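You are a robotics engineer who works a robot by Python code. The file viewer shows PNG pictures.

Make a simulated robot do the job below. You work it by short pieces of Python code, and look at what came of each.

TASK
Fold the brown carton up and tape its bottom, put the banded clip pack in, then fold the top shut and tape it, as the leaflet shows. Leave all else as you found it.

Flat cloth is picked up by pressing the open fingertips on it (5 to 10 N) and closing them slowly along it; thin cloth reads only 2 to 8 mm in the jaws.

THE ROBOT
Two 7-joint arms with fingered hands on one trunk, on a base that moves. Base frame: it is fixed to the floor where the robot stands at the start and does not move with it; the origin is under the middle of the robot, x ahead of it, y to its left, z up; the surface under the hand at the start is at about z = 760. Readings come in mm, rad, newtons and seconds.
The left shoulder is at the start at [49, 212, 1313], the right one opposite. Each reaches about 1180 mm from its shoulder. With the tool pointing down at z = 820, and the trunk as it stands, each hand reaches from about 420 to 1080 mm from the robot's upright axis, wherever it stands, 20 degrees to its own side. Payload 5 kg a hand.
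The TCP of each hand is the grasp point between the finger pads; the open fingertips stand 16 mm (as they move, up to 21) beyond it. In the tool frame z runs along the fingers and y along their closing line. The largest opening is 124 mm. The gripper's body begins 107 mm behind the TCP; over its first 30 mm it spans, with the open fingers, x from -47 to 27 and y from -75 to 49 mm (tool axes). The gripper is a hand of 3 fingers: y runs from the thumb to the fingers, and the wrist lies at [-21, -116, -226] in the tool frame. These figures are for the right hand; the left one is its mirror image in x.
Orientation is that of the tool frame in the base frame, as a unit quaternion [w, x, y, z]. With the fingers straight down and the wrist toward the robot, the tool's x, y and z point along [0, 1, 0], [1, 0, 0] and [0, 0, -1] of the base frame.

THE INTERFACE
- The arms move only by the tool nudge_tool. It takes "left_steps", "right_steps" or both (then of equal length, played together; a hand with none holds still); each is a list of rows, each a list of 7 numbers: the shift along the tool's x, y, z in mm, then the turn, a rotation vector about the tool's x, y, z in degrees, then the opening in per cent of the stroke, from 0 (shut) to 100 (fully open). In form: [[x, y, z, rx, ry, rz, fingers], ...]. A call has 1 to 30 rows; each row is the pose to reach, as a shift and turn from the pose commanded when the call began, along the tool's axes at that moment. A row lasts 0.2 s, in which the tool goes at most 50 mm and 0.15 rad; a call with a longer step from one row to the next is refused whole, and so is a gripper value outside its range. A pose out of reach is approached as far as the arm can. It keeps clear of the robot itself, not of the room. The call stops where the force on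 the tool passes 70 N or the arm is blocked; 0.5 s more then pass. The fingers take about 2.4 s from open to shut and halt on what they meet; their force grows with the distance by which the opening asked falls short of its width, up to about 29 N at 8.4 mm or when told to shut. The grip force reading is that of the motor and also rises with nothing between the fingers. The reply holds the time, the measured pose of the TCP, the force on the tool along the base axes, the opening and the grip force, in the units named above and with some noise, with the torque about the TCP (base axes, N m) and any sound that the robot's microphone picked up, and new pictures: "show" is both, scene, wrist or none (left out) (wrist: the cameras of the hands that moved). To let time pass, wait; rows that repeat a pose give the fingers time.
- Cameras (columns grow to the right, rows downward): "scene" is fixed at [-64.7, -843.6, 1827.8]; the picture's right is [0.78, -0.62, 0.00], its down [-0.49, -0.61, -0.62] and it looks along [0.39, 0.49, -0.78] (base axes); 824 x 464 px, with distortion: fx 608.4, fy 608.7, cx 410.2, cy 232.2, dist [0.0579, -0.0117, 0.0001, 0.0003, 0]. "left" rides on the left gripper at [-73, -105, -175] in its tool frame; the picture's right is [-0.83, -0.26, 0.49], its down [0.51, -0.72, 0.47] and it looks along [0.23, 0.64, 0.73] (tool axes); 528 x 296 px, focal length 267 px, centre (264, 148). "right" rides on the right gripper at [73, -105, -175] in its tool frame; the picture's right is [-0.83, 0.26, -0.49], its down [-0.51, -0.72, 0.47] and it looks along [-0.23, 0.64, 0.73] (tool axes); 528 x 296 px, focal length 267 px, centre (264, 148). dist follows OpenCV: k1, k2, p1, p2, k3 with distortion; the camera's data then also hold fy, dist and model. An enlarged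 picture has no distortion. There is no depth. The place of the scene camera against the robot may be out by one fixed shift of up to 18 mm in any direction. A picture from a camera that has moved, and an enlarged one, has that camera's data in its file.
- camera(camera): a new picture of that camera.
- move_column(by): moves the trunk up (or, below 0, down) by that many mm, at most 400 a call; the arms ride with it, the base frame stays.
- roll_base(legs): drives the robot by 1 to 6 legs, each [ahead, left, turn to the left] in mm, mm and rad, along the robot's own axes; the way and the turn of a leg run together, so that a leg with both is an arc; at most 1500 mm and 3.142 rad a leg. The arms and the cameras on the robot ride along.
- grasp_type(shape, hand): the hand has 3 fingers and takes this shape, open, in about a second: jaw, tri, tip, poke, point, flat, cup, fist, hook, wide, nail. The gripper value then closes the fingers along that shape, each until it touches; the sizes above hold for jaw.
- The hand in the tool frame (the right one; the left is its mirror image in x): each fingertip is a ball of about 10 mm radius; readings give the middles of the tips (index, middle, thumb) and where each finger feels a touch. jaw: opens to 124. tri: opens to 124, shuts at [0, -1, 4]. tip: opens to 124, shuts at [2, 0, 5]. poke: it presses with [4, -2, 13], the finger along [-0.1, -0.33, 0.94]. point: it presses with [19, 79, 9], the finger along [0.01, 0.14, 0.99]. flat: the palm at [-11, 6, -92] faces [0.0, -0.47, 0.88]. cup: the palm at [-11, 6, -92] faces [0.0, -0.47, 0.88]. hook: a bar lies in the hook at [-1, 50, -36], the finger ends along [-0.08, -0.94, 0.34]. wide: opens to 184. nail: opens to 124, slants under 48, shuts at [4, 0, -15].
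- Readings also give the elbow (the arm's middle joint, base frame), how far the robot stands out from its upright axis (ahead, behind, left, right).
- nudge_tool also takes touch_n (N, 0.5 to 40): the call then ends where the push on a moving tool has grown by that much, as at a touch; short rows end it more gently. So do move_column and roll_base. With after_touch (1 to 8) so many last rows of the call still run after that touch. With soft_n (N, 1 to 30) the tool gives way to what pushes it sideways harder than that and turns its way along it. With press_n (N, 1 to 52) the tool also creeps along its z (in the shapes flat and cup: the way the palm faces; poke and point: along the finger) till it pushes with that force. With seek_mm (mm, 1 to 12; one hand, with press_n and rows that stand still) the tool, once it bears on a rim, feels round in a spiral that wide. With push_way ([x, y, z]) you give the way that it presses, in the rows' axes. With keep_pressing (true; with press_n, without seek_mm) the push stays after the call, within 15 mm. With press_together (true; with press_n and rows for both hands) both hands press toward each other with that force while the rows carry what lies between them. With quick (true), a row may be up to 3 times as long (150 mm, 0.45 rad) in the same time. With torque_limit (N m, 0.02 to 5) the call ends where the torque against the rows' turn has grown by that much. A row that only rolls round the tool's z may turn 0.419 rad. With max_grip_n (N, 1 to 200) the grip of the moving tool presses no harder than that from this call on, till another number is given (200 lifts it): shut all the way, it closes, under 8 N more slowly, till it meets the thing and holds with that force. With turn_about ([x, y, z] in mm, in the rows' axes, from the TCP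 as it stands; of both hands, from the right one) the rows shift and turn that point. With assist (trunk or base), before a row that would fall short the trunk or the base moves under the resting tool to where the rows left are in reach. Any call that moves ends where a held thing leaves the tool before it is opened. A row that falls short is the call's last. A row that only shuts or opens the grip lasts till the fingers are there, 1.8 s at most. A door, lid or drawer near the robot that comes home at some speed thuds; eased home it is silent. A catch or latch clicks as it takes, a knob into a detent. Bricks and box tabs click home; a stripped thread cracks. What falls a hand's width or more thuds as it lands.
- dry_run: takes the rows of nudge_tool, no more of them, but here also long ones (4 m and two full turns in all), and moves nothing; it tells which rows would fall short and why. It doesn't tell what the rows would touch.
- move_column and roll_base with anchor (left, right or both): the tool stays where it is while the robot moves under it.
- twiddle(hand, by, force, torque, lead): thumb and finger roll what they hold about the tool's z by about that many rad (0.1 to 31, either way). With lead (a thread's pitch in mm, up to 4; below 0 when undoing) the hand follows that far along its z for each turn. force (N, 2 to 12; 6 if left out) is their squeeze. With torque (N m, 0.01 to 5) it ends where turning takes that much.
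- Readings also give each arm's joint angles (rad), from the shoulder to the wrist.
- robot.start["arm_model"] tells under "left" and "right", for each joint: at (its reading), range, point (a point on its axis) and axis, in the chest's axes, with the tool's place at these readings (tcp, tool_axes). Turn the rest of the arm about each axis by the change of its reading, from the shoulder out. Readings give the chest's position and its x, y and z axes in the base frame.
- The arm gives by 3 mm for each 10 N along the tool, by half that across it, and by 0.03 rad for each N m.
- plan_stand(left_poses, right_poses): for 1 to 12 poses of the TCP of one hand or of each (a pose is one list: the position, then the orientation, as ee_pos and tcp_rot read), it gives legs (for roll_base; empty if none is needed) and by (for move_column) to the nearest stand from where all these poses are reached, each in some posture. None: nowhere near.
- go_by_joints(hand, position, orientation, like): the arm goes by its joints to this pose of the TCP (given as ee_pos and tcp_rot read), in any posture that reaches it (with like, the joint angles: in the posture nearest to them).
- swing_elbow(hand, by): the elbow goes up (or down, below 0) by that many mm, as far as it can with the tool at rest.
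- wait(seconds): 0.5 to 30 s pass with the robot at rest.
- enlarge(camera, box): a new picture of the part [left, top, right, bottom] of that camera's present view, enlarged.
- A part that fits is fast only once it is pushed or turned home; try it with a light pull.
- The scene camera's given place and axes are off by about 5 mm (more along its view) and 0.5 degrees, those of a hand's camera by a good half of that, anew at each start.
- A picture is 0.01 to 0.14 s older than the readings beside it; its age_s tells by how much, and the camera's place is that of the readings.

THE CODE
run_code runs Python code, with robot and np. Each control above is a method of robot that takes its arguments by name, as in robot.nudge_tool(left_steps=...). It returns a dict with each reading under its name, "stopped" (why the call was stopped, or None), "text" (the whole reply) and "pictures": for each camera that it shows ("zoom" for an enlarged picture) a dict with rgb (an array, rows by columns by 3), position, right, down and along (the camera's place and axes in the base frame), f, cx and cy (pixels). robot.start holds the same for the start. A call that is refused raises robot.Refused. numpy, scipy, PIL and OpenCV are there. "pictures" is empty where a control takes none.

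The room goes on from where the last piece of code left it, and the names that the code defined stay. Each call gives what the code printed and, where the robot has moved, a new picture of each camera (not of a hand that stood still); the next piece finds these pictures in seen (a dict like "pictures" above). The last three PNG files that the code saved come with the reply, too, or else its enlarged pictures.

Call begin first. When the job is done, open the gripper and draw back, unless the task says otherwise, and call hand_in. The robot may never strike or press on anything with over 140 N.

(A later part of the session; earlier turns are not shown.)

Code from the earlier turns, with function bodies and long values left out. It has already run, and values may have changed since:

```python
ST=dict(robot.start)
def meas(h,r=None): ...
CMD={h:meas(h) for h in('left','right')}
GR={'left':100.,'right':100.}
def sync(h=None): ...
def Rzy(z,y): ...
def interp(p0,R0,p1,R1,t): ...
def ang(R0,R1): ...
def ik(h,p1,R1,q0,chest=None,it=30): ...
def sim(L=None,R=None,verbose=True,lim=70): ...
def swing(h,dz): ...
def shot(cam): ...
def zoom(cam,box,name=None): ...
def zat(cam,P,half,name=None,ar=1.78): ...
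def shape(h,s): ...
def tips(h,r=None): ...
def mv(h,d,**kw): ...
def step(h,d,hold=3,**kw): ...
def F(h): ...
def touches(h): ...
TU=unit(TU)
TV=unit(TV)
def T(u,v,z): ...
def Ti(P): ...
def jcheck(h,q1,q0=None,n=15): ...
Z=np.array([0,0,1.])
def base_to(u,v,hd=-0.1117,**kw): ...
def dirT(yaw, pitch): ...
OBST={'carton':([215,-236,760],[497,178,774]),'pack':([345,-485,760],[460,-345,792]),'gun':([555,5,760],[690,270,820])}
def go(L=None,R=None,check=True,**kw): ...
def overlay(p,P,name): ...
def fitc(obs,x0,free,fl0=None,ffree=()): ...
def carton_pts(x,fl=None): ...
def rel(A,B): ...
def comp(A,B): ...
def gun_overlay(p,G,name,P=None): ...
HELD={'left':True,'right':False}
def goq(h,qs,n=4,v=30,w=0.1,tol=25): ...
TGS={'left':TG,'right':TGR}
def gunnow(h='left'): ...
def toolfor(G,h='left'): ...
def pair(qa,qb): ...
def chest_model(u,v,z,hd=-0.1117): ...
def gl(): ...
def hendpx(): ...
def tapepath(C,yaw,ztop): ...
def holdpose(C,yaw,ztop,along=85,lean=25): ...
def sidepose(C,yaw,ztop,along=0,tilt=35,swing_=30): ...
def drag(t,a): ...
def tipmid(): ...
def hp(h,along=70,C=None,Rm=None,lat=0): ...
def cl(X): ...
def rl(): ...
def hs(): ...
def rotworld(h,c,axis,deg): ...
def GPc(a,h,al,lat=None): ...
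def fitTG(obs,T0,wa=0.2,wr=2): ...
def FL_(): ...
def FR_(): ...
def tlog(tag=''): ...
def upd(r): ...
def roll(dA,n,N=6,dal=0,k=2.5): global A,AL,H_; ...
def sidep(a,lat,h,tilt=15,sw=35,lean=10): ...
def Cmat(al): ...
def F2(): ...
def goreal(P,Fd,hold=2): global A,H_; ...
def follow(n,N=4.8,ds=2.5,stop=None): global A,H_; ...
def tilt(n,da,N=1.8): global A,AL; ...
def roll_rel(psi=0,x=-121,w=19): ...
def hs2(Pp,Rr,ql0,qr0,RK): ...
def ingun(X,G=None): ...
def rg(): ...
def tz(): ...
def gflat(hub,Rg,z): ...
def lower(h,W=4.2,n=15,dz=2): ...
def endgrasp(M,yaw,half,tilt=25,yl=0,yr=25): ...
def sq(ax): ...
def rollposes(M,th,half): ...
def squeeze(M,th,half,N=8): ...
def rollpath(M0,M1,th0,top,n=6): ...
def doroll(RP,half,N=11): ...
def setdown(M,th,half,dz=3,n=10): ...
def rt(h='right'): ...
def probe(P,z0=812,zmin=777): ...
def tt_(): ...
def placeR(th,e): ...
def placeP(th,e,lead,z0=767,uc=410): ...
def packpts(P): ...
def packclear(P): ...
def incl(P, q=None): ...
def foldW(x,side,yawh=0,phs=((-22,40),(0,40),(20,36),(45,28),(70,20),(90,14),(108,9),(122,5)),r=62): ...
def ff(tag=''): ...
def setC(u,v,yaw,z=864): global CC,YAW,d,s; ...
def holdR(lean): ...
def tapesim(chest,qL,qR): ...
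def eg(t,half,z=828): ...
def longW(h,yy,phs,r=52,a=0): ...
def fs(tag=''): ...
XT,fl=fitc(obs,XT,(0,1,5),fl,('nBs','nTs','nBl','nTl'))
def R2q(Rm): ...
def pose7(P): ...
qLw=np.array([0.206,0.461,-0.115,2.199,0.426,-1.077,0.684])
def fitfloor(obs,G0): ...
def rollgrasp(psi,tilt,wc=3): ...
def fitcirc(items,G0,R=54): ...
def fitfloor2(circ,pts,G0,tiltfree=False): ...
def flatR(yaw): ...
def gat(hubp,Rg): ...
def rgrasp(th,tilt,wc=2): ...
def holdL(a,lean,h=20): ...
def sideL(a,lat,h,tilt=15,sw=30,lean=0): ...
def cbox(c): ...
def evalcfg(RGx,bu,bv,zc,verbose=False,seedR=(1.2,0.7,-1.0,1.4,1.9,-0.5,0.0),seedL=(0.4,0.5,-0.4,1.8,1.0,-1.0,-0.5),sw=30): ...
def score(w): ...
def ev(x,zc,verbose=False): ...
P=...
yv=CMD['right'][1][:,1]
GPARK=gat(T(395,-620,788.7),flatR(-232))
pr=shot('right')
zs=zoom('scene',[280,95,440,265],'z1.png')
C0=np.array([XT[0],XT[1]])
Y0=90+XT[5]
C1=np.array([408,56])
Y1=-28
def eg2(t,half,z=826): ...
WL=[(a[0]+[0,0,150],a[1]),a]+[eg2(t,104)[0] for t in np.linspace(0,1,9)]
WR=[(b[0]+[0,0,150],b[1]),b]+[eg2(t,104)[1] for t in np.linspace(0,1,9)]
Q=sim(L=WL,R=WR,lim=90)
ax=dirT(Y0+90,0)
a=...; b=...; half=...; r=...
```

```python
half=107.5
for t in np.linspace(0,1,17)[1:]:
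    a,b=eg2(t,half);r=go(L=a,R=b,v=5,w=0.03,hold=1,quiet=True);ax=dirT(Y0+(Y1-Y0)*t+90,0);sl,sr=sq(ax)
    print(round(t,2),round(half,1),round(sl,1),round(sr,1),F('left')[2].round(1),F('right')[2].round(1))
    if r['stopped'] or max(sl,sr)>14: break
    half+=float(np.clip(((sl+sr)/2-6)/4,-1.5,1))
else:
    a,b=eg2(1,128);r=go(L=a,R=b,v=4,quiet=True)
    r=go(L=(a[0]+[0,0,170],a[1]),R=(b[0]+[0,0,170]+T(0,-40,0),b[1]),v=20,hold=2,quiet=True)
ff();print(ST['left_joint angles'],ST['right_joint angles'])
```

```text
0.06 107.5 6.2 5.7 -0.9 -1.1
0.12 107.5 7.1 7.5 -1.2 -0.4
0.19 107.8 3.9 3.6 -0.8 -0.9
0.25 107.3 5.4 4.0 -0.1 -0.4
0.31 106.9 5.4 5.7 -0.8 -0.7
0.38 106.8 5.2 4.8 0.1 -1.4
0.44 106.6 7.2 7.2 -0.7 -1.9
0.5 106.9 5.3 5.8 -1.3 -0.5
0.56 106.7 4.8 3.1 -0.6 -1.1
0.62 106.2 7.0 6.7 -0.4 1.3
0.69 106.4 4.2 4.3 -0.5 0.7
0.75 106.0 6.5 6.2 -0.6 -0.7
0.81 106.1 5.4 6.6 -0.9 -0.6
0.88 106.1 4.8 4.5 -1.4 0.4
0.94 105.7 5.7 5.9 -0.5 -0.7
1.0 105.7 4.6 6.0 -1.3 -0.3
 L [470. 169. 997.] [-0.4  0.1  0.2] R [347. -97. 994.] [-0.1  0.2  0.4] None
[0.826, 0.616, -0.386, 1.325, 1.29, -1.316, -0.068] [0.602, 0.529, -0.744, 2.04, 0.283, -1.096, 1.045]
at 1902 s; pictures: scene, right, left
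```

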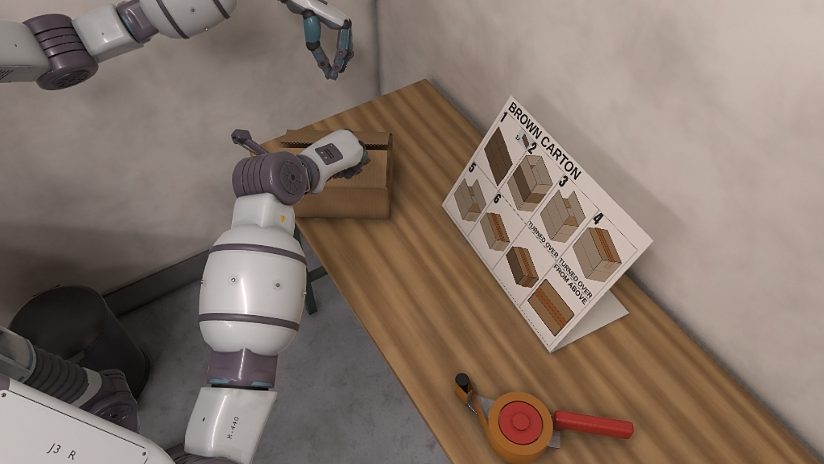

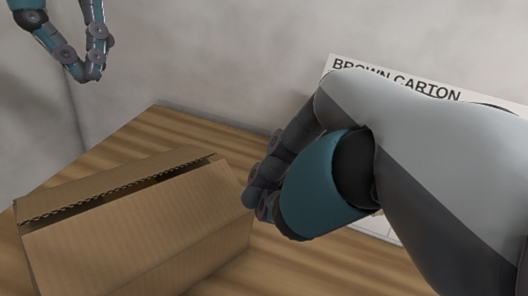

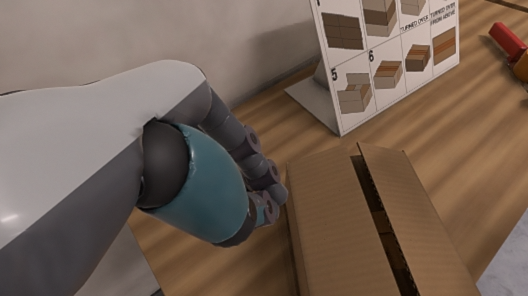

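```python
zs=zoom('scene',[430,350,650,464],'z0.png')
OBST['carton']=([258,-80,760],[560,192,900])
goq('left',qLw,n=3,v=25,w=0.08)
r=go(R=(T(370,-330,1020),Rzy(-Z,dirT(35,0)),0),v=25,w=0.08,quiet=True)
zs1=zoom('scene',[255,100,425,240],'z1.png')
```

```text
left q [0.312, -0.339, 0.396, 2.197, 0.325, -1.412, -0.175] elbow [-176.  -36.  934.] tcp [ 324.    79.  1027.5]
at 1915 s; pictures: scene, right, left, z0.png, z1.png
```

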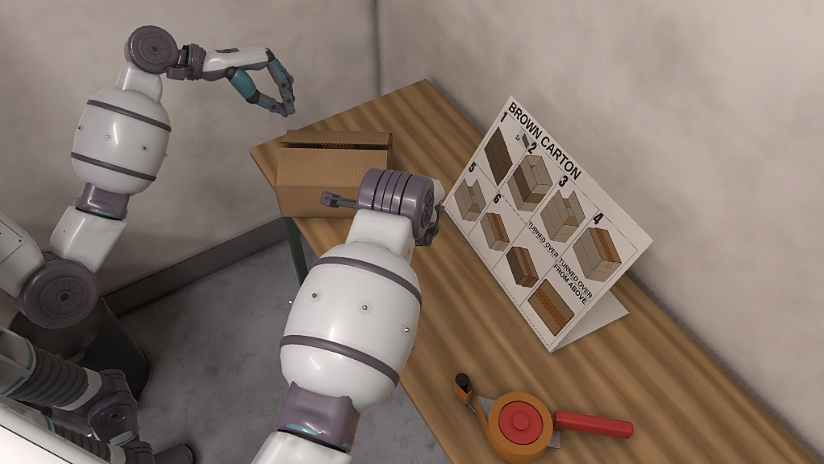

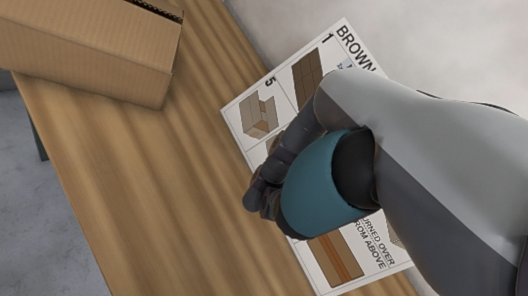

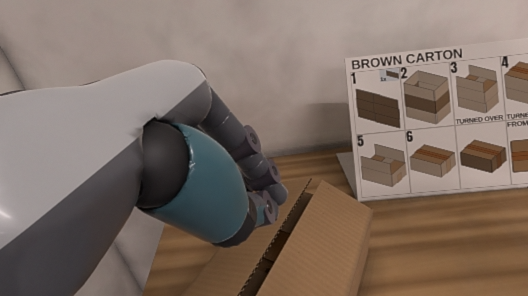

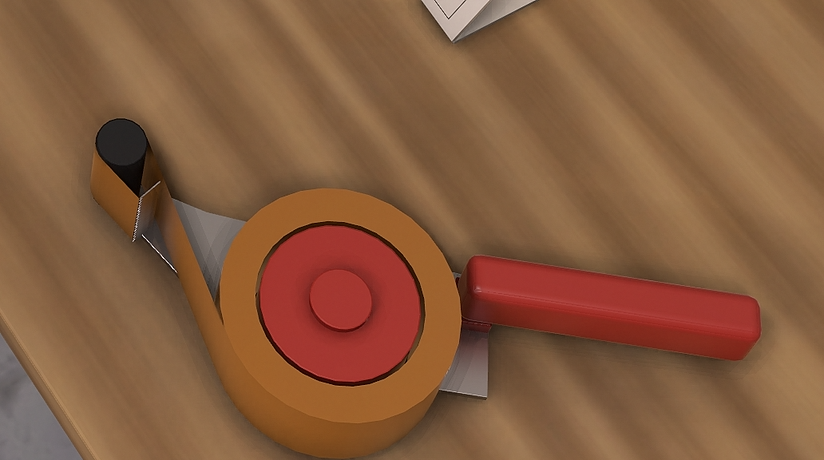

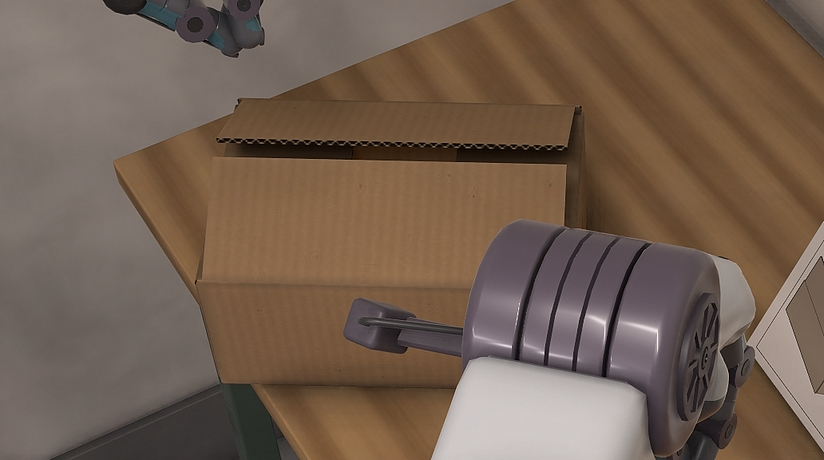

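```python
obs=[(zs1,'n0',238,99),(zs1,'n3',582,107),(zs1,'n1',199,282),(zs1,'f1',222,383),(zs1,'nBl1',217,139),(zs1,'nBl0',567,147),(zs1,'nTl0',213,157),(zs1,'nTl1',566,164)]
XT,fl=fitc(obs,[408,56,813.6,0,90,-118,90],(0,1,5),fl,('nBl','nTl'));setC(XT[0],XT[1],90+XT[5])
print({k:Ti(v).round().tolist() for k,v in carton_pts(XT).items() if k in('f0','f1','f2','f3')})
GPARK=fitfloor([(zs,'rol',121,142),(zs,'face',340,304),(zs,(-299,-16,17),757,318)],GPARK)
print(Ti(GPARK[0]+GPARK[1]@[-116,42,0]).round(1),np.degrees(np.arctan2(*Ti(GPARK[1][:,0])[[1,0]])))
P=meas('left');r=upd(robot.go_by_joints(hand='left',position=pose7(P)[:3],orientation=pose7(P)[3:],like=[0.206,0.461,-0.115,2.199,0.426,-1.077,0.684]));sync('left')
print(r['stopped'],ST['left_joint angles'],Ti(ST['left_elbow']).round())
```

```text
fit [402.4, 55.7, 813.6, 0.0, 90.0, -123.2, 90.0] {'nBs': 95.0, 'nTs': 95.0, 'fBs': 90.0, 'fTs': 90.0, 'fTl': 90.0, 'fBl': 90.0, 'nBl': 63.8, 'nTl': 66.5} res [2.8 2.7 1.4 2.5 0.5 0.6 1.  0.7]
{'f0': [348.0, 192.0, 763.0], 'f1': [256.0, 51.0, 763.0], 'f2': [457.0, -80.0, 763.0], 'f3': [549.0, 61.0, 763.0]}
[-0.3 -0.2  1.4] [2.4 0.7 2.9]
[ 397.5 -619.2  788.7] 129.3509449113234
Traceback (most recent call last):
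  File "code373", line 6, in <module>
    P=meas('left');r=upd(robot.go_by_joints(hand='left',position=pose7(P)[:3],orientation=pose7(P)[3:],like=[0.206,0.461,-0.115,2.199,0.426,-1.077,0.684]));sync('left')
                         ~~~~~~~~~~~~~~~~~~^^^^^^^^^^^^^^^^^^^^^^^^^^^^^^^^^^^^^^^^^^^^^^^^^^^^^^^^^^^^^^^^^^^^^^^^^^^^^^^^^^^^^^^^^^^^^^^^^^^^^^^^^^^^^^^
Refused: it found no way there; nothing moved
at 1917 s; pictures: scene
```

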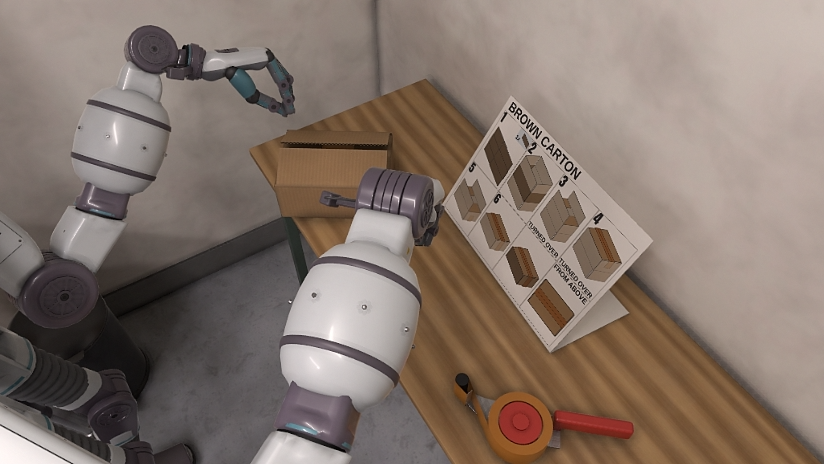

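```python
swing('left',-40);print(Ti(ST['left_elbow']).round(),F('left'))
r=mv('left',-TV*60+TU*30,v=15,quiet=True);print(Ti(ST['left_elbow']).round(),ST['left_joint angles'])
swing('left',30);print(Ti(ST['left_elbow']).round(),F('left'));sync('left');print(Ti(meas('left')[0]).round())
```

```text
left elbow [-198.0, 82.4, 911.5] [0.243, -0.133, 0.25, 2.197, 0.38, -1.332, 0.047] None
[-206.   60.  912.] [ 0.7 -0.4  0.1]
[-197.  156.  911.] [0.258, 0.093, -0.038, 2.136, 0.295, -1.197, 0.4]
left elbow [-149.3, 293.6, 940.6] [0.298, 0.363, -0.222, 2.142, 0.307, -1.112, 0.709] None
[-181.  275.  941.] [ 0.8 -0.2 -0.7]
[ 355.   19. 1027.]
at 1923 s; pictures: scene, left
```

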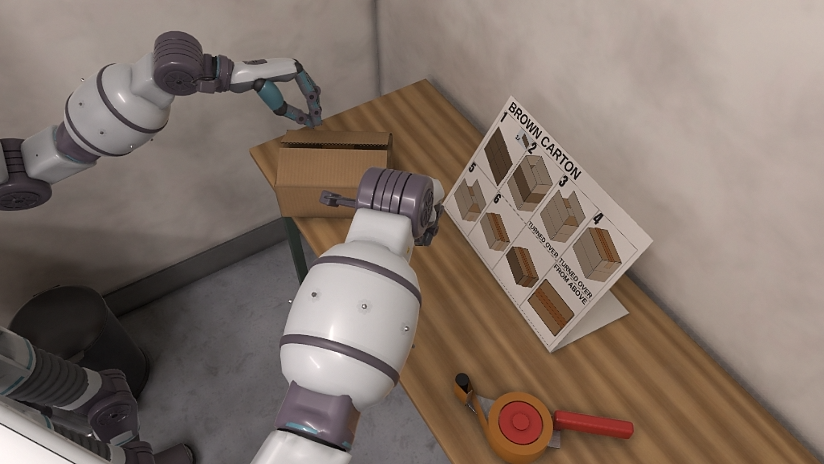

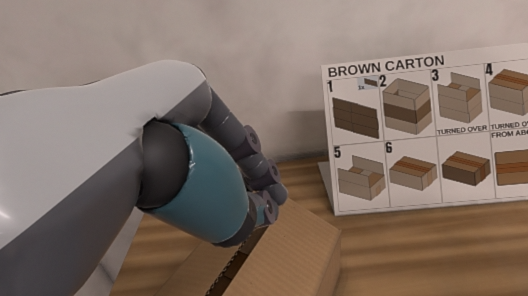

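```python
for bu,bv,g in ((-300,-120,(90,35)),(-300,-110,(90,30)),(-300,-140,(90,35)),(-320,-120,(90,30)),(-300,-130,(95,30))):
    print(bu,bv,g,evalcfg(rgrasp(*g),bu,bv,1320,False,sw=30,a2=49,tl2=28))
print(evalcfg(rgrasp(90,32),-305,-125,1320,True,sw=30,a2=49,tl2=28))
r=base_to(-275,-330)
RG=rgrasp(90,32,2);PG=comp(GPARK,RG)
Q=sim(R=[(PG[0]+Z*130,PG[1]),PG],lim=100)
```

```text
-300 -120 (90, 35) {'e': 0.0, 'mR': 0.45, 'mL': 0.49, 'leaf': 60.0, 'wall': 91.0, 'tab': 93.0, 'box': 51.0, 'pair': 34.0, 'body': 138.0}
-300 -110 (90, 30) {'e': 0.0, 'mR': 0.41, 'mL': 0.5, 'leaf': 60.0, 'wall': 84.0, 'tab': 92.0, 'box': 50.0, 'pair': 38.0, 'body': 141.0}
-300 -140 (90, 35) {'e': 0.0, 'mR': 0.47, 'mL': 0.46, 'leaf': 60.0, 'wall': 104.0, 'tab': 93.0, 'box': 51.0, 'pair': 26.0, 'body': 142.0}
-320 -120 (90, 30) {'e': 0.0, 'mR': 0.37, 'mL': 0.46, 'leaf': 60.0, 'wall': 100.0, 'tab': 92.0, 'box': 50.0, 'pair': 27.0, 'body': 159.0}
-300 -130 (95, 30) {'e': 0.0, 'mR': 0.41, 'mL': 0.48, 'leaf': 62.0, 'wall': 97.0, 'tab': 88.0, 'box': 45.0, 'pair': 30.0, 'body': 132.0}
(-133, -40, 95) [ 1.3   0.23 -0.74  0.92  1.88 -1.39 -2.57] [ 0.68  0.81 -0.38  1.8   1.66 -1.28 -1.99] {'e': 0.0, 'mR': 0.44, 'leaf': 60.0, 'wall': 96.0, 'tab': 160.0, 'box': 50.0, 'body': 237.0, 'mL': 0.71, 'pair': 151.0}
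(-120, 18, 85) [ 1.3   0.31 -0.79  1.23  1.77 -1.29 -2.4 ] [ 0.68  0.81 -0.38  1.8   1.66 -1.28 -1.99] {'e': 0.0, 'mR': 0.6, 'leaf': 124.0, 'wall': 96.0, 'tab': 215.0, 'box': 105.0, 'body': 247.0, 'mL': 0.71, 'pair': 148.0}
(0, 18, 85) [ 1.2   0.34 -0.85  1.55  1.66 -1.16 -2.17] [ 0.68  0.81 -0.38  1.8   1.66 -1.28 -1.99] {'e': 0.0, 'mR': 0.74, 'leaf': 231.0, 'wall': 96.0, 'tab': 215.0, 'box': 105.0, 'body': 229.0, 'mL': 0.71, 'pair': 48.0}
(40, 18, 60) [ 1.25  0.36 -1.08  1.88  1.15 -1.1  -1.9 ]  {'e': 0.0, 'mR': 0.63, 'leaf': 288.0, 'wall': 399.0, 'tab': 194.0, 'box': 84.0, 'body': 238.0}
(80, 18, 35) [ 1.27  0.24 -1.33  2.04  0.59 -1.28 -1.7 ]  {'e': 0.0, 'mR': 0.47, 'leaf': 325.0, 'wall': 358.0, 'tab': 159.0, 'box': 70.0, 'body': 219.0}
(120, 18, 22) [ 1.26  0.13 -1.49  2.06  0.32 -1.44 -1.65] [ 0.94  0.68 -0.45  1.28  1.93 -1.53 -1.45] {'e': 0.0, 'mR': 0.46, 'leaf': 363.0, 'wall': 144.0, 'tab': 148.0, 'box': 99.0, 'body': 154.0, 'mL': 0.48, 'pair': 30.0}
(132, -55, 22) [ 1.19  0.14 -1.57  1.98  0.21 -1.34 -1.62] [ 0.94  0.68 -0.45  1.28  1.93 -1.53 -1.45] {'e': 0.0, 'mR': 0.54, 'leaf': 358.0, 'wall': 144.0, 'tab': 92.0, 'box': 100.0, 'body': 145.0, 'mL': 0.48, 'pair': 62.0}
(132, -55, 57) [ 1.21  0.31 -1.29  1.95  0.88 -1.   -1.71] [ 0.94  0.68 -0.45  1.28  1.93 -1.53 -1.45] {'e': 0.0, 'mR': 0.56, 'leaf': 357.0, 'wall': 144.0, 'tab': 126.0, 'box': 75.0, 'body': 216.0, 'mL': 0.48, 'pair': 51.0}
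{'e': 0.0, 'mR': 0.44, 'mL': 0.48, 'leaf': 60.0, 'wall': 96.0, 'tab': 92.0, 'box': 50.0, 'pair': 30.0, 'body': 145.0}
base [-273. -334.    0.] [-308.8, -301.1, -0.108] None [-325.6, -293.7, 1379.5]
right rows 12 err 0.0 q [ 0.75  0.73 -0.74  1.1   1.79 -1.11 -0.63] elbow [-123. -830. 1089.] {'table': (10, 'tip', 11), 'gun': (-11, 'tip', 9)}
at 1928 s; pictures: scene, right, left
```

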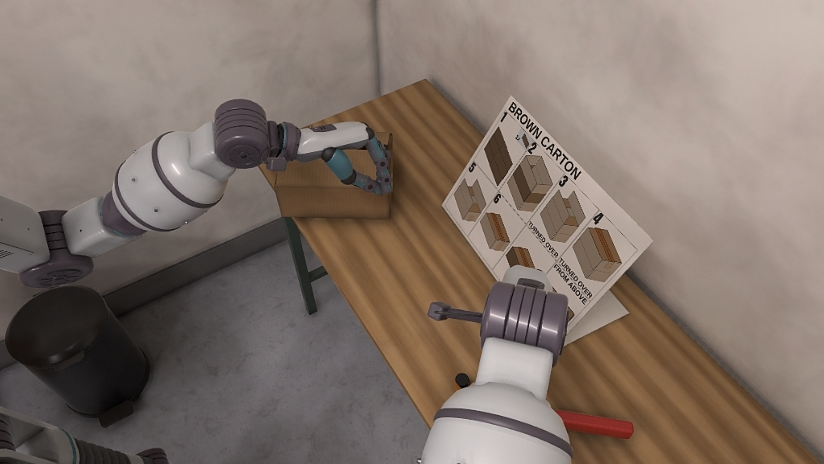

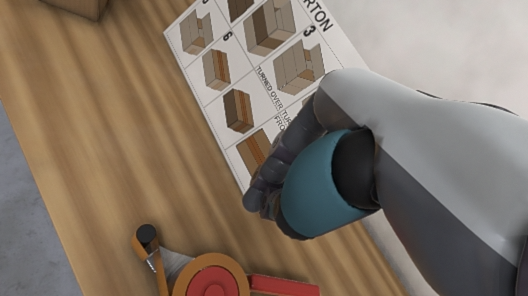

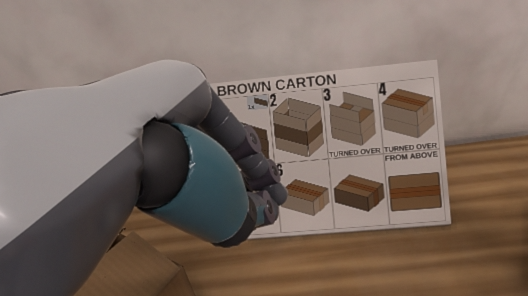

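```python
OBST.pop('gun',None)
r=go(R=(PG[0]+Z*140,PG[1]),v=25,w=0.08,quiet=True);shape('right','wide')
r=go(R=(PG[0]+Z*60,PG[1],76),v=15,hold=6,quiet=True);print(ingun(tips('right'),GPARK))
pr=shot('right');gun_overlay(pr,GPARK,'o2.png');zr=zoom('right',[100,80,320,296],'z2.png')
```

```text
[[-112.1  -35.6   71.8]
 [-131.5  -34.4   58.5]
 [-120.   121.4   68.8]]
at 1936 s; pictures: scene, right, o2.png, z2.png
```

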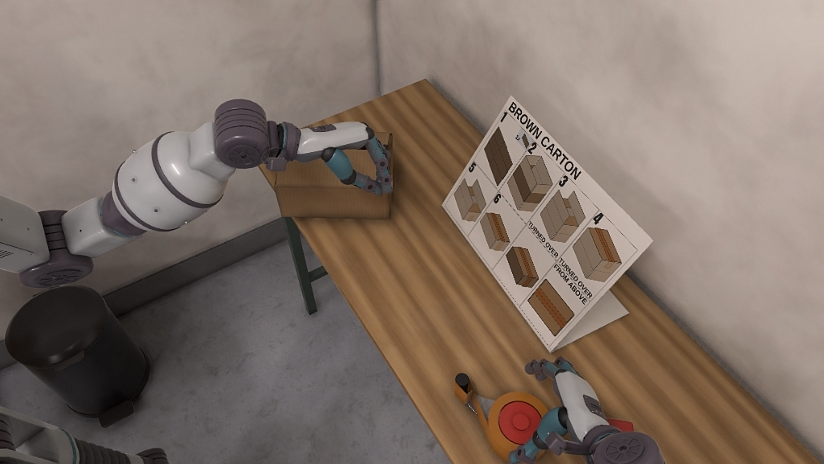

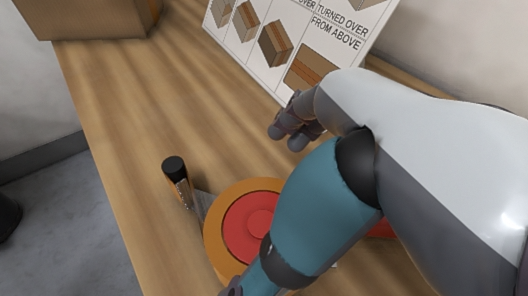

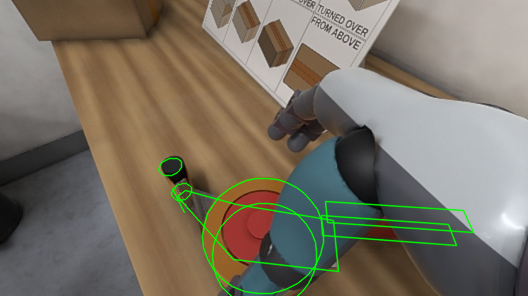

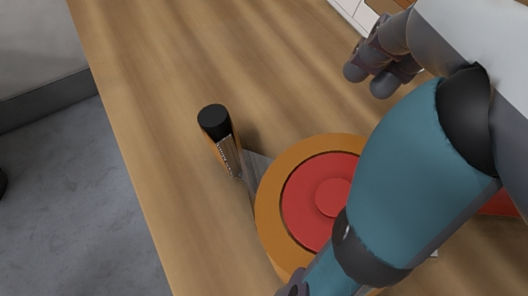

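```python
PG=(PG[0]+GPARK[1]@[1,-1.5,0],PG[1])
r=go(R=(PG[0]+Z*25,PG[1],76),v=8,quiet=True)
r=go(R=(PG[0],PG[1],76),v=4,hold=2,touch_n=5,quiet=True);print(ingun(tips('right'),GPARK).tolist(),F('right').round(1),ST.get('right_touch'))
if not r['stopped']:
    r=go(R=(None,None,64),hold=3,quiet=True)
    r=go(R=(None,None,0),hold=7,quiet=True);rt();print(ingun(tips('right'),GPARK).tolist(),[None if t is None else ingun(t,GPARK).tolist() for t in touches('right')])
    TGS['right']=rel(meas('right'),GPARK);HELD['right']=True
    zr0=zoom('right',[100,60,340,296],'z2.png');M0=meas('right')
    r=mv('right',[0,0,15],v=3,hold=3,quiet=True);rt();print(ST['right_touch'])
    zr1=zoom('right',[100,60,340,296]);gun_overlay(zr1,gunnow('right'),'o2.png')
```

```text
[[-109.5, -38.1, 12.2], [-129.6, -38.2, -1.2], [-118.3, 120.5, 10.3]] [ 0.1 -0.1  0.1] None
w 107.2 g 29.0 F [-0.4 -0.6  2.7] T [0.07, -0.05, -0.07] tips [[441.0, -573.0, 798.0], [453.0, -590.0, 785.0], [351.0, -656.0, 794.0]] touch [[443.0, -586.0, 814.0], [447.0, -593.0, 785.0], [366.0, -660.0, 815.0]]
[[-108.2, -21.1, 9.3], [-129.2, -19.5, -4.2], [-114.9, 101.5, 5.0]] [[-119.3, -14.1, 25.6], [-127.2, -12.6, -3.6], [-127.5, 91.7, 26.2]]
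w 107.1 g 29.1 F [-0.1  0.  -4.1] T [0.0, 0.05, -0.01] tips [[441.0, -574.0, 810.0], [453.0, -590.0, 797.0], [352.0, -657.0, 806.0]] touch [[443.0, -586.0, 826.0], [447.0, -594.0, 798.0], [366.0, -661.0, 826.0]]
[[7.6, 55.6, -14.0], [-14.8, 53.6, 5.4], [-0.9, -51.3, -18.9]]
at 1945 s; pictures: scene, right, z2.png, o2.png
```

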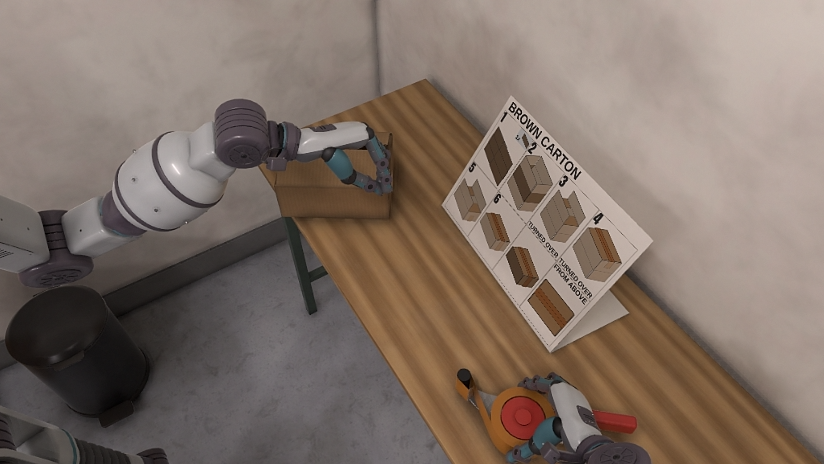

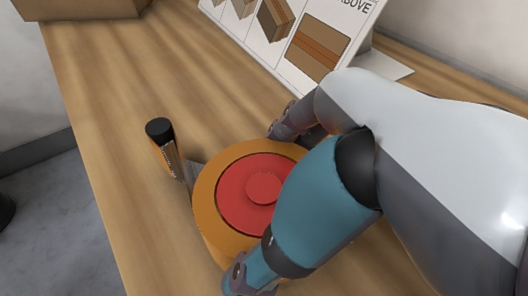

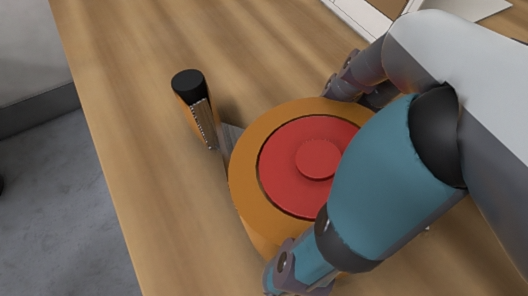

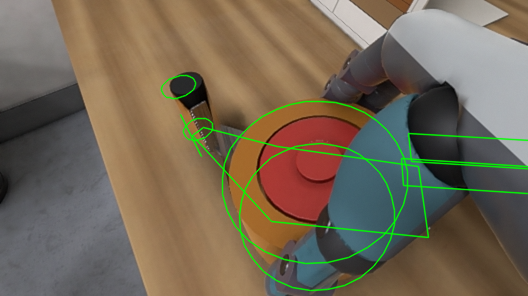

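```python
r=mv('right',[0,0,-11],v=3,hold=2,quiet=True)
for i in range(6):
    step('right',-Z*1.2,hold=2)
    if F('right')[2]>-0.8: break
print(F('right').round(1))
for g in ((90,20),(100,15),(105,15),(110,15),(105,20),(115,10),(120,10)):
    for bu,bv in ((-300,-120),(-280,-90)):
        print(g,bu,bv,evalcfg(rgrasp(*g,10),bu,bv,1320,False,sw=30,a2=49,tl2=28))
```

```text
[-0.  -0.8  3. ]
(90, 20) -300 -120 {'e': 0.0, 'mR': 0.27, 'mL': 0.49, 'leaf': 60.0, 'wall': 91.0, 'tab': 94.0, 'box': 49.0, 'pair': 34.0, 'body': 123.0}
(90, 20) -280 -90 {'e': 0.0, 'mR': 0.3, 'mL': 0.54, 'leaf': 60.0, 'wall': 62.0, 'tab': 94.0, 'box': 49.0, 'pair': 45.0, 'body': 99.0}
(100, 15) -300 -120 {'e': 0.0, 'mR': 0.14, 'mL': 0.49, 'leaf': 65.0, 'wall': 91.0, 'tab': 86.0, 'box': 39.0, 'pair': 34.0, 'body': 109.0}
(100, 15) -280 -90 {'e': 0.0, 'mR': 0.16, 'mL': 0.54, 'leaf': 65.0, 'wall': 62.0, 'tab': 86.0, 'box': 39.0, 'pair': 39.0, 'body': 83.0}
(105, 15) -300 -120 {'e': 0.0, 'mR': 0.11, 'mL': 0.49, 'leaf': 67.0, 'wall': 91.0, 'tab': 83.0, 'box': 34.0, 'pair': 34.0, 'body': 107.0}
(105, 15) -280 -90 {'e': 0.0, 'mR': 0.13, 'mL': 0.54, 'leaf': 67.0, 'wall': 62.0, 'tab': 83.0, 'box': 34.0, 'pair': 39.0, 'body': 82.0}
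(110, 15) -300 -120 {'e': 0.0, 'mR': 0.09, 'mL': 0.49, 'leaf': 67.0, 'wall': 91.0, 'tab': 81.0, 'box': 30.0, 'pair': 34.0, 'body': 105.0}
(110, 15) -280 -90 {'e': 0.0, 'mR': 0.11, 'mL': 0.54, 'leaf': 67.0, 'wall': 62.0, 'tab': 81.0, 'box': 30.0, 'pair': 37.0, 'body': 80.0}
(105, 20) -300 -120 {'e': 0.0, 'mR': 0.21, 'mL': 0.49, 'leaf': 67.0, 'wall': 91.0, 'tab': 84.0, 'box': 34.0, 'pair': 34.0, 'body': 115.0}
(105, 20) -280 -90 {'e': 0.0, 'mR': 0.23, 'mL': 0.54, 'leaf': 67.0, 'wall': 62.0, 'tab': 84.0, 'box': 34.0, 'pair': 39.0, 'body': 93.0}
(115, 10) -300 -120 {'e': 25.0, 'mR': 0.05, 'mL': 0.49, 'leaf': 72.0, 'wall': 91.0, 'tab': 79.0, 'box': 21.0, 'pair': 34.0, 'body': 61.0}
(115, 10) -280 -90 {'e': 16.0, 'mR': 0.06, 'mL': 0.54, 'leaf': 71.0, 'wall': 62.0, 'tab': 79.0, 'box': 21.0, 'pair': 37.0, 'body': 30.0}
(120, 10) -300 -120 {'e': 22.0, 'mR': 0.04, 'mL': 0.49, 'leaf': 73.0, 'wall': 91.0, 'tab': 76.0, 'box': 14.0, 'pair': 34.0, 'body': 65.0}
(120, 10) -280 -90 {'e': 40.0, 'mR': 0.09, 'mL': 0.54, 'leaf': 76.0, 'wall': 62.0, 'tab': 76.0, 'box': 14.0, 'pair': 37.0, 'body': 35.0}
at 1949 s; pictures: scene, right
```

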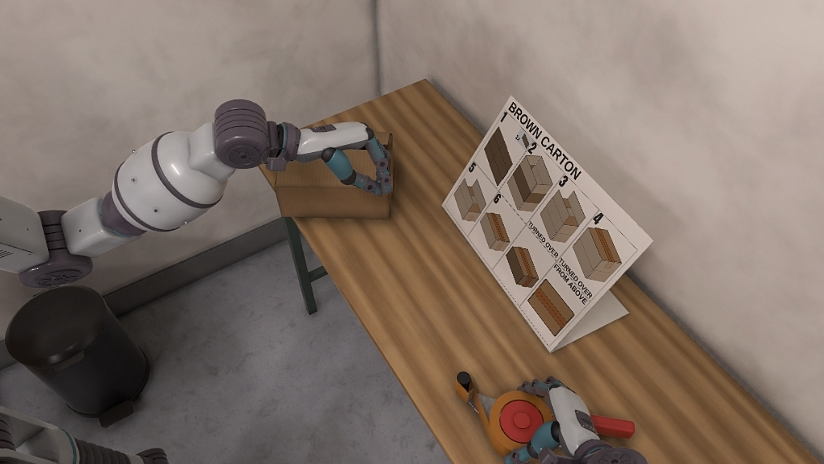

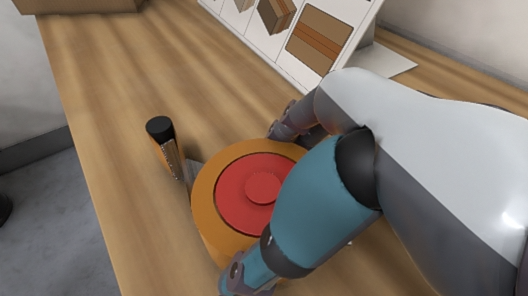

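```python
for g in ((80,18),(84,18),(84,20),(78,14),(88,22)):
    for bu,bv in ((-300,-120),(-285,-105)):
        print(g,bu,bv,evalcfg(rgrasp(*g,10),bu,bv,1320,False,sw=30,a2=49,tl2=28))
step('right',Z*1.0,hold=1);GR['right']=54.
for g in (60,68,74):
    r=go(R=(None,None,g),hold=3,quiet=True)
HELD['right']=False
r=mv('right',Z*45,v=8,hold=2,quiet=True)
zs=zoom('scene',[430,350,650,464],'z0.png');pr=shot('right');gun_overlay(pr,GPARK,'o2.png')
```

```text
(80, 18) -300 -120 {'e': 0.0, 'mR': 0.29, 'mL': 0.49, 'leaf': 57.0, 'wall': 91.0, 'tab': 102.0, 'box': 60.0, 'pair': 34.0, 'body': 118.0}
(80, 18) -285 -105 {'e': 0.0, 'mR': 0.32, 'mL': 0.52, 'leaf': 57.0, 'wall': 74.0, 'tab': 102.0, 'box': 60.0, 'pair': 46.0, 'body': 102.0}
(84, 18) -300 -120 {'e': 0.0, 'mR': 0.27, 'mL': 0.49, 'leaf': 58.0, 'wall': 91.0, 'tab': 99.0, 'box': 56.0, 'pair': 34.0, 'body': 118.0}
(84, 18) -285 -105 {'e': 0.0, 'mR': 0.3, 'mL': 0.52, 'leaf': 58.0, 'wall': 74.0, 'tab': 99.0, 'box': 56.0, 'pair': 46.0, 'body': 102.0}
(84, 20) -300 -120 {'e': 0.0, 'mR': 0.3, 'mL': 0.49, 'leaf': 58.0, 'wall': 91.0, 'tab': 99.0, 'box': 56.0, 'pair': 34.0, 'body': 125.0}
(84, 20) -285 -105 {'e': 0.0, 'mR': 0.33, 'mL': 0.52, 'leaf': 58.0, 'wall': 74.0, 'tab': 99.0, 'box': 56.0, 'pair': 46.0, 'body': 109.0}
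(78, 14) -300 -120 {'e': 0.0, 'mR': 0.25, 'mL': 0.49, 'leaf': 57.0, 'wall': 91.0, 'tab': 94.0, 'box': 62.0, 'pair': 34.0, 'body': 104.0}
(78, 14) -285 -105 {'e': 0.0, 'mR': 0.28, 'mL': 0.52, 'leaf': 57.0, 'wall': 74.0, 'tab': 94.0, 'box': 62.0, 'pair': 46.0, 'body': 89.0}
(88, 22) -300 -120 {'e': 0.0, 'mR': 0.31, 'mL': 0.49, 'leaf': 59.0, 'wall': 91.0, 'tab': 96.0, 'box': 52.0, 'pair': 34.0, 'body': 128.0}
(88, 22) -285 -105 {'e': 0.0, 'mR': 0.34, 'mL': 0.52, 'leaf': 59.0, 'wall': 74.0, 'tab': 96.0, 'box': 52.0, 'pair': 46.0, 'body': 113.0}
at 1957 s; pictures: scene, right, z0.png, o2.png
```

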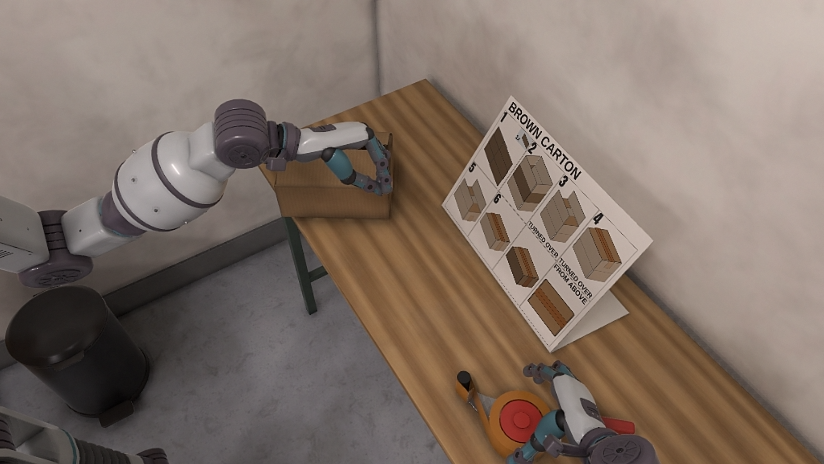

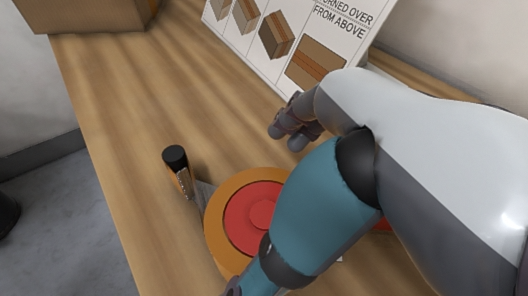

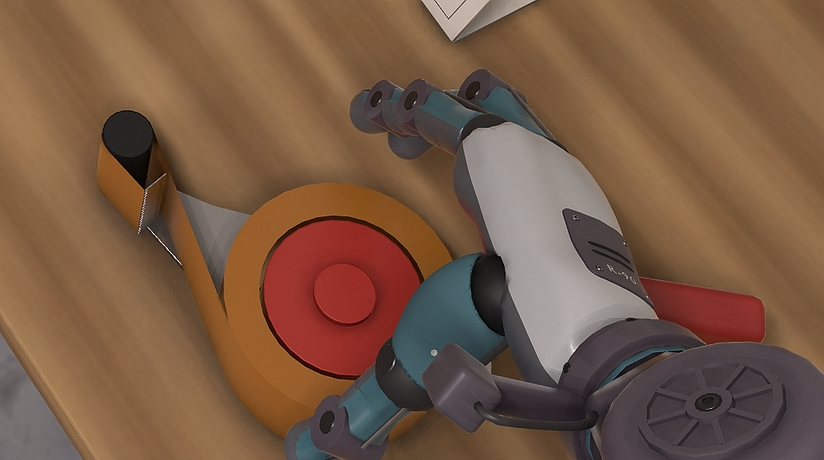

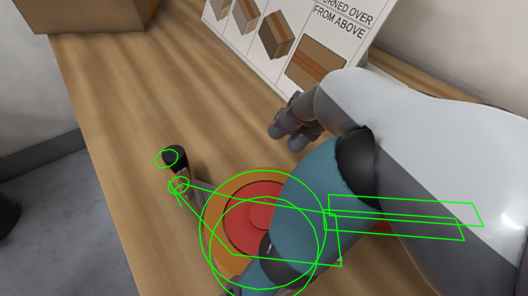

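```python
GPARK=fitfloor([(zs,'rol',128,133),(zs,'face',344,298),(zs,(-299,-16,17),761,320),(pr,'rol',175,153),(pr,'hub',263,214)],GPARK)
RG=rgrasp(84,18,8);PG=comp(GPARK,RG)
r=go(R=(PG[0]+Z*40,PG[1],76),v=8,w=0.06,quiet=True)
r=go(R=(PG[0],PG[1],76),v=4,hold=2,touch_n=5,quiet=True);print(ingun(tips('right'),GPARK).tolist(),F('right').round(1),ST.get('right_touch'))
if not r['stopped']:
    r=go(R=(None,None,64),hold=3,quiet=True)
    r=go(R=(None,None,0),hold=7,quiet=True);rt();print(ingun(tips('right'),GPARK).tolist(),[None if t is None else ingun(t,GPARK).tolist() for t in touches('right')])
    TGS['right']=rel(meas('right'),GPARK);HELD['right']=True
    zr0=zoom('right',[100,60,340,296],'z2.png');M0=meas('right')
    r=mv('right',[0,0,15],v=3,hold=3,quiet=True);rt();print(ST['right_touch'])
    zr1=zoom('right',[100,60,340,296]);gun_overlay(zr1,gunnow('right'),'o2.png')
```

```text
[ 7.3  1.8 -1.6] [2.  1.1 4.  3.8 1.5]
[[-117.1, -35.3, 16.6], [-140.9, -34.2, 8.3], [-109.1, 121.7, 14.1]] [-0.3  0.  -0.1] None
w 109.4 g 29.0 F [-1.6 -0.3  4.2] T [-0.2, 0.08, -0.02] tips [[447.0, -581.0, 801.0], [459.0, -600.0, 796.0], [347.0, -652.0, 800.0]] touch [[445.0, -587.0, 815.0], [453.0, -603.0, 796.0], [358.0, -650.0, 814.0]]
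[[-114.5, -16.9, 12.2], [-137.4, -14.4, 6.8], [-109.6, 105.9, 11.6]] [[-118.9, -11.5, 26.5], [-135.9, -7.7, 7.0], [-115.3, 96.0, 25.3]]
w 109.5 g 29.5 F [-0.1 -0.1 -4.1] T [0.02, 0.04, 0.0] tips [[449.0, -581.0, 815.0], [462.0, -599.0, 809.0], [349.0, -652.0, 814.0]] touch [[446.0, -586.0, 828.0], [454.0, -602.0, 808.0], [360.0, -651.0, 827.0]]
[[7.7, 54.3, -7.7], [-14.9, 52.8, 6.1], [-1.6, -53.0, -9.0]]
at 1967 s; pictures: scene, right, z2.png, o2.png
```

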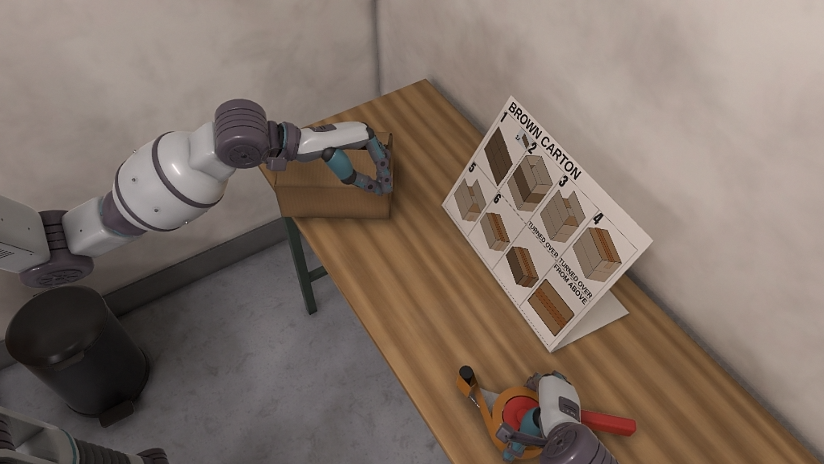

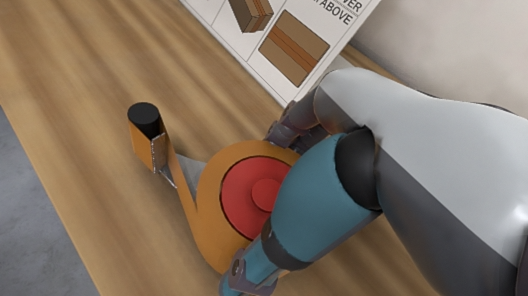

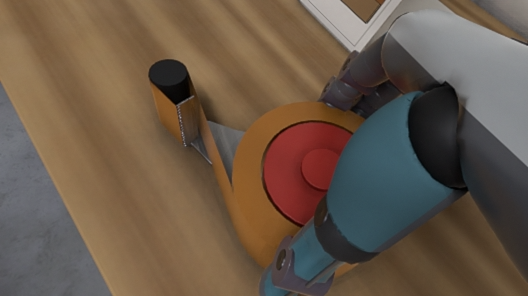

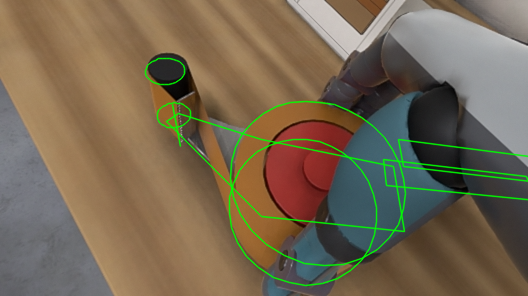

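```python
print(ST['right_joint angles'])
G0=gunnow('right');hub0=G0[0]+G0[1]@[-116,42,0]
Rt=GPc(0,0,60,0)[1]
Wg=[gat(T(400,-600,880),G0[1])]+[gat(T(400+10*t,-600+130*t,880+100*t),interp(hub0,G0[1],hub0,Rt,t)[1]) for t in(.25,.5,.75,1)]
W=[toolfor(g,'right') for g in Wg]
print(np.degrees(ang(G0[1],Rt)))
Q=sim(R=W,lim=150)
for q in Q['right'][::4]: print(q.round(2),pair(ST['left_joint angles'],q))
```

```text
[0.695, 0.845, -0.773, 1.415, 1.482, -0.874, -0.307]
151.58861841311517
right rows 32 err 0.0 q [ 0.64  0.77 -0.57  1.63  1.88 -1.2  -2.97] elbow [-162. -846. 1080.] {'table': (1, 'roll', 0), 'leaf': (95, 'handle', 10)}
[ 0.71  0.86 -0.77  1.46  1.47 -0.89 -0.26] (314, 'tip', 'roller')
[ 0.74  0.9  -0.76  1.58  1.45 -0.92 -0.23] (272, 'tip', 'roller')
[ 0.7   0.92 -0.74  1.66  1.49 -0.82 -0.58] (277, 'tip', 'roller')
[ 0.66  0.92 -0.71  1.71  1.58 -0.77 -1.  ] (281, 'tip', 'knuckle')
[ 0.61  0.91 -0.66  1.73  1.7  -0.78 -1.46] (260, 'tip', 'tip')
[ 0.58  0.88 -0.61  1.73  1.8  -0.85 -1.91] (229, 'tip', 'handle')
[ 0.57  0.84 -0.57  1.7   1.87 -0.96 -2.33] (190, 'tip', 'handle')
[ 0.6   0.8  -0.56  1.66  1.89 -1.1  -2.71] (178, 'tip', 'handle')
at 1967 s; pictures: none, as the robot has not moved
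```

```python
r=go(R=W[:3],v=10,w=0.05,hold=2,quiet=True);print(ST['right_touch'],F('right').round(1),ST['right_width'],ST['right_grip_force'])
r=base_to(-295,-112)
r=upd(robot.move_column(by=-58,touch_n=15));sync();print(r['stopped'],ST['chest position'],ST['right_touch'],ST['right_grip_force'])
G=gunnow('right');print(Ti(G[0]).round(),Ti(G[0]+G[1]@[-116,42,0]).round(),Ti(G[1].T).round(2),Ti(meas('left')[0]).round(),ST['right_joint angles'],ST['left_joint angles'])
Hq=[0.68,0.81,-0.38,1.8,1.66,-1.28,-1.99]
Ph=holdL(75,40,110);qh,er=ik('left',*Ph,Hq);print(qh.round(2),er);jcheck('left',qh)
```

```text
[[8.3, 53.5, -5.9], [-14.3, 51.5, 7.4], [-0.8, -53.6, -9.4]] [-0.1  0.1 -4. ] 110.8 28.7
base [-293. -105.    0.] [-302.8, -71.8, -0.111] None [-319.7, -68.2, 1380.9]
None [-278.0, -75.0, 1323.7] [[8.5, 53.3, -0.7], [-14.5, 50.4, 5.3], [0.3, -54.0, -9.2]] 29.1
[ 304. -269.  790.] [ 383. -315.  874.] [[-0.63  0.04 -0.78]
 [ 0.14 -0.98 -0.16]
 [-0.77 -0.21  0.61]] [358.  17. 969.] [0.599, 0.82, -0.382, 1.847, 1.571, -0.923, -1.501] [0.408, 0.297, -0.154, 2.241, 0.297, -1.159, 0.634]
[ 0.75  0.84 -0.37  1.92  1.68 -1.32 -1.82] 0.1679588332514561
{'wallL': (67, 'elbow', np.float64(1.0)), 'carton': (12, 'tip', np.float64(0.57))}
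tcp(uvz) [[356.0, 17.0, 968.0], [348.0, 12.0, 949.0], [341.0, 17.0, 935.0], [336.0, 30.0, 928.0], [334.0, 46.0, 928.0], [335.0, 63.0, 935.0], [337.0, 80.0, 951.0], [339.0, 97.0, 974.0]]
at 1982 s; pictures: scene, right, left
```

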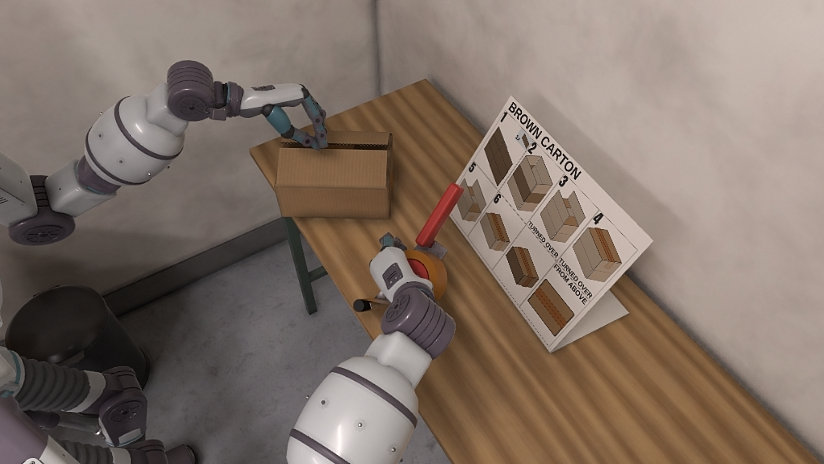

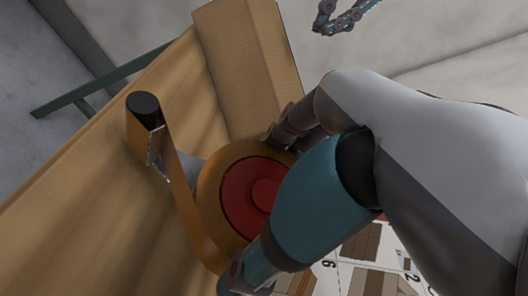

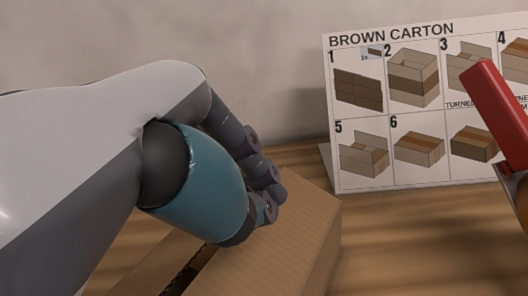

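```python
upd(robot.wait(seconds=0.5));print(F('right').round(1),ST['right_wrist_torque'],ST['right_touch'],ST.get('heard'))
r=mv('right',Z*70+TU*25,v=8,hold=3,quiet=True);print(F('right').round(1),ST['right_wrist_torque'],ST['right_touch'],ST['right_width'],ST['right_grip_force'],ST['right_fingertips'])
zr1=zoom('right',[100,60,340,296],'z2.png');gun_overlay(zr1,gunnow('right'),'o2.png')
zs=zat('scene',gunnow('right')[0]+gunnow('right')[1]@[-130,20,0],85,'z1.png');gun_overlay(zs,gunnow('right'),'o0.png')
```

```text
[ 0.1  0.2 -4.3] [-0.07, 0.06, -0.03] [[8.0, 51.6, -0.2], [-13.5, 50.9, 5.9], [-1.3, -54.2, -9.0]] None
[ 0.3  0.1 -4.1] [-0.02, 0.08, -0.04] [[7.9, 53.1, 1.4], [-14.0, 50.4, 7.3], [0.3, -53.7, -9.6]] 109.8 29.0 [[9.0, 57.3, 6.3], [-14.8, 57.6, 6.3], [0.2, -63.0, 5.3]]
at 1986 s; pictures: scene, right, o2.png, z1.png, o0.png
```

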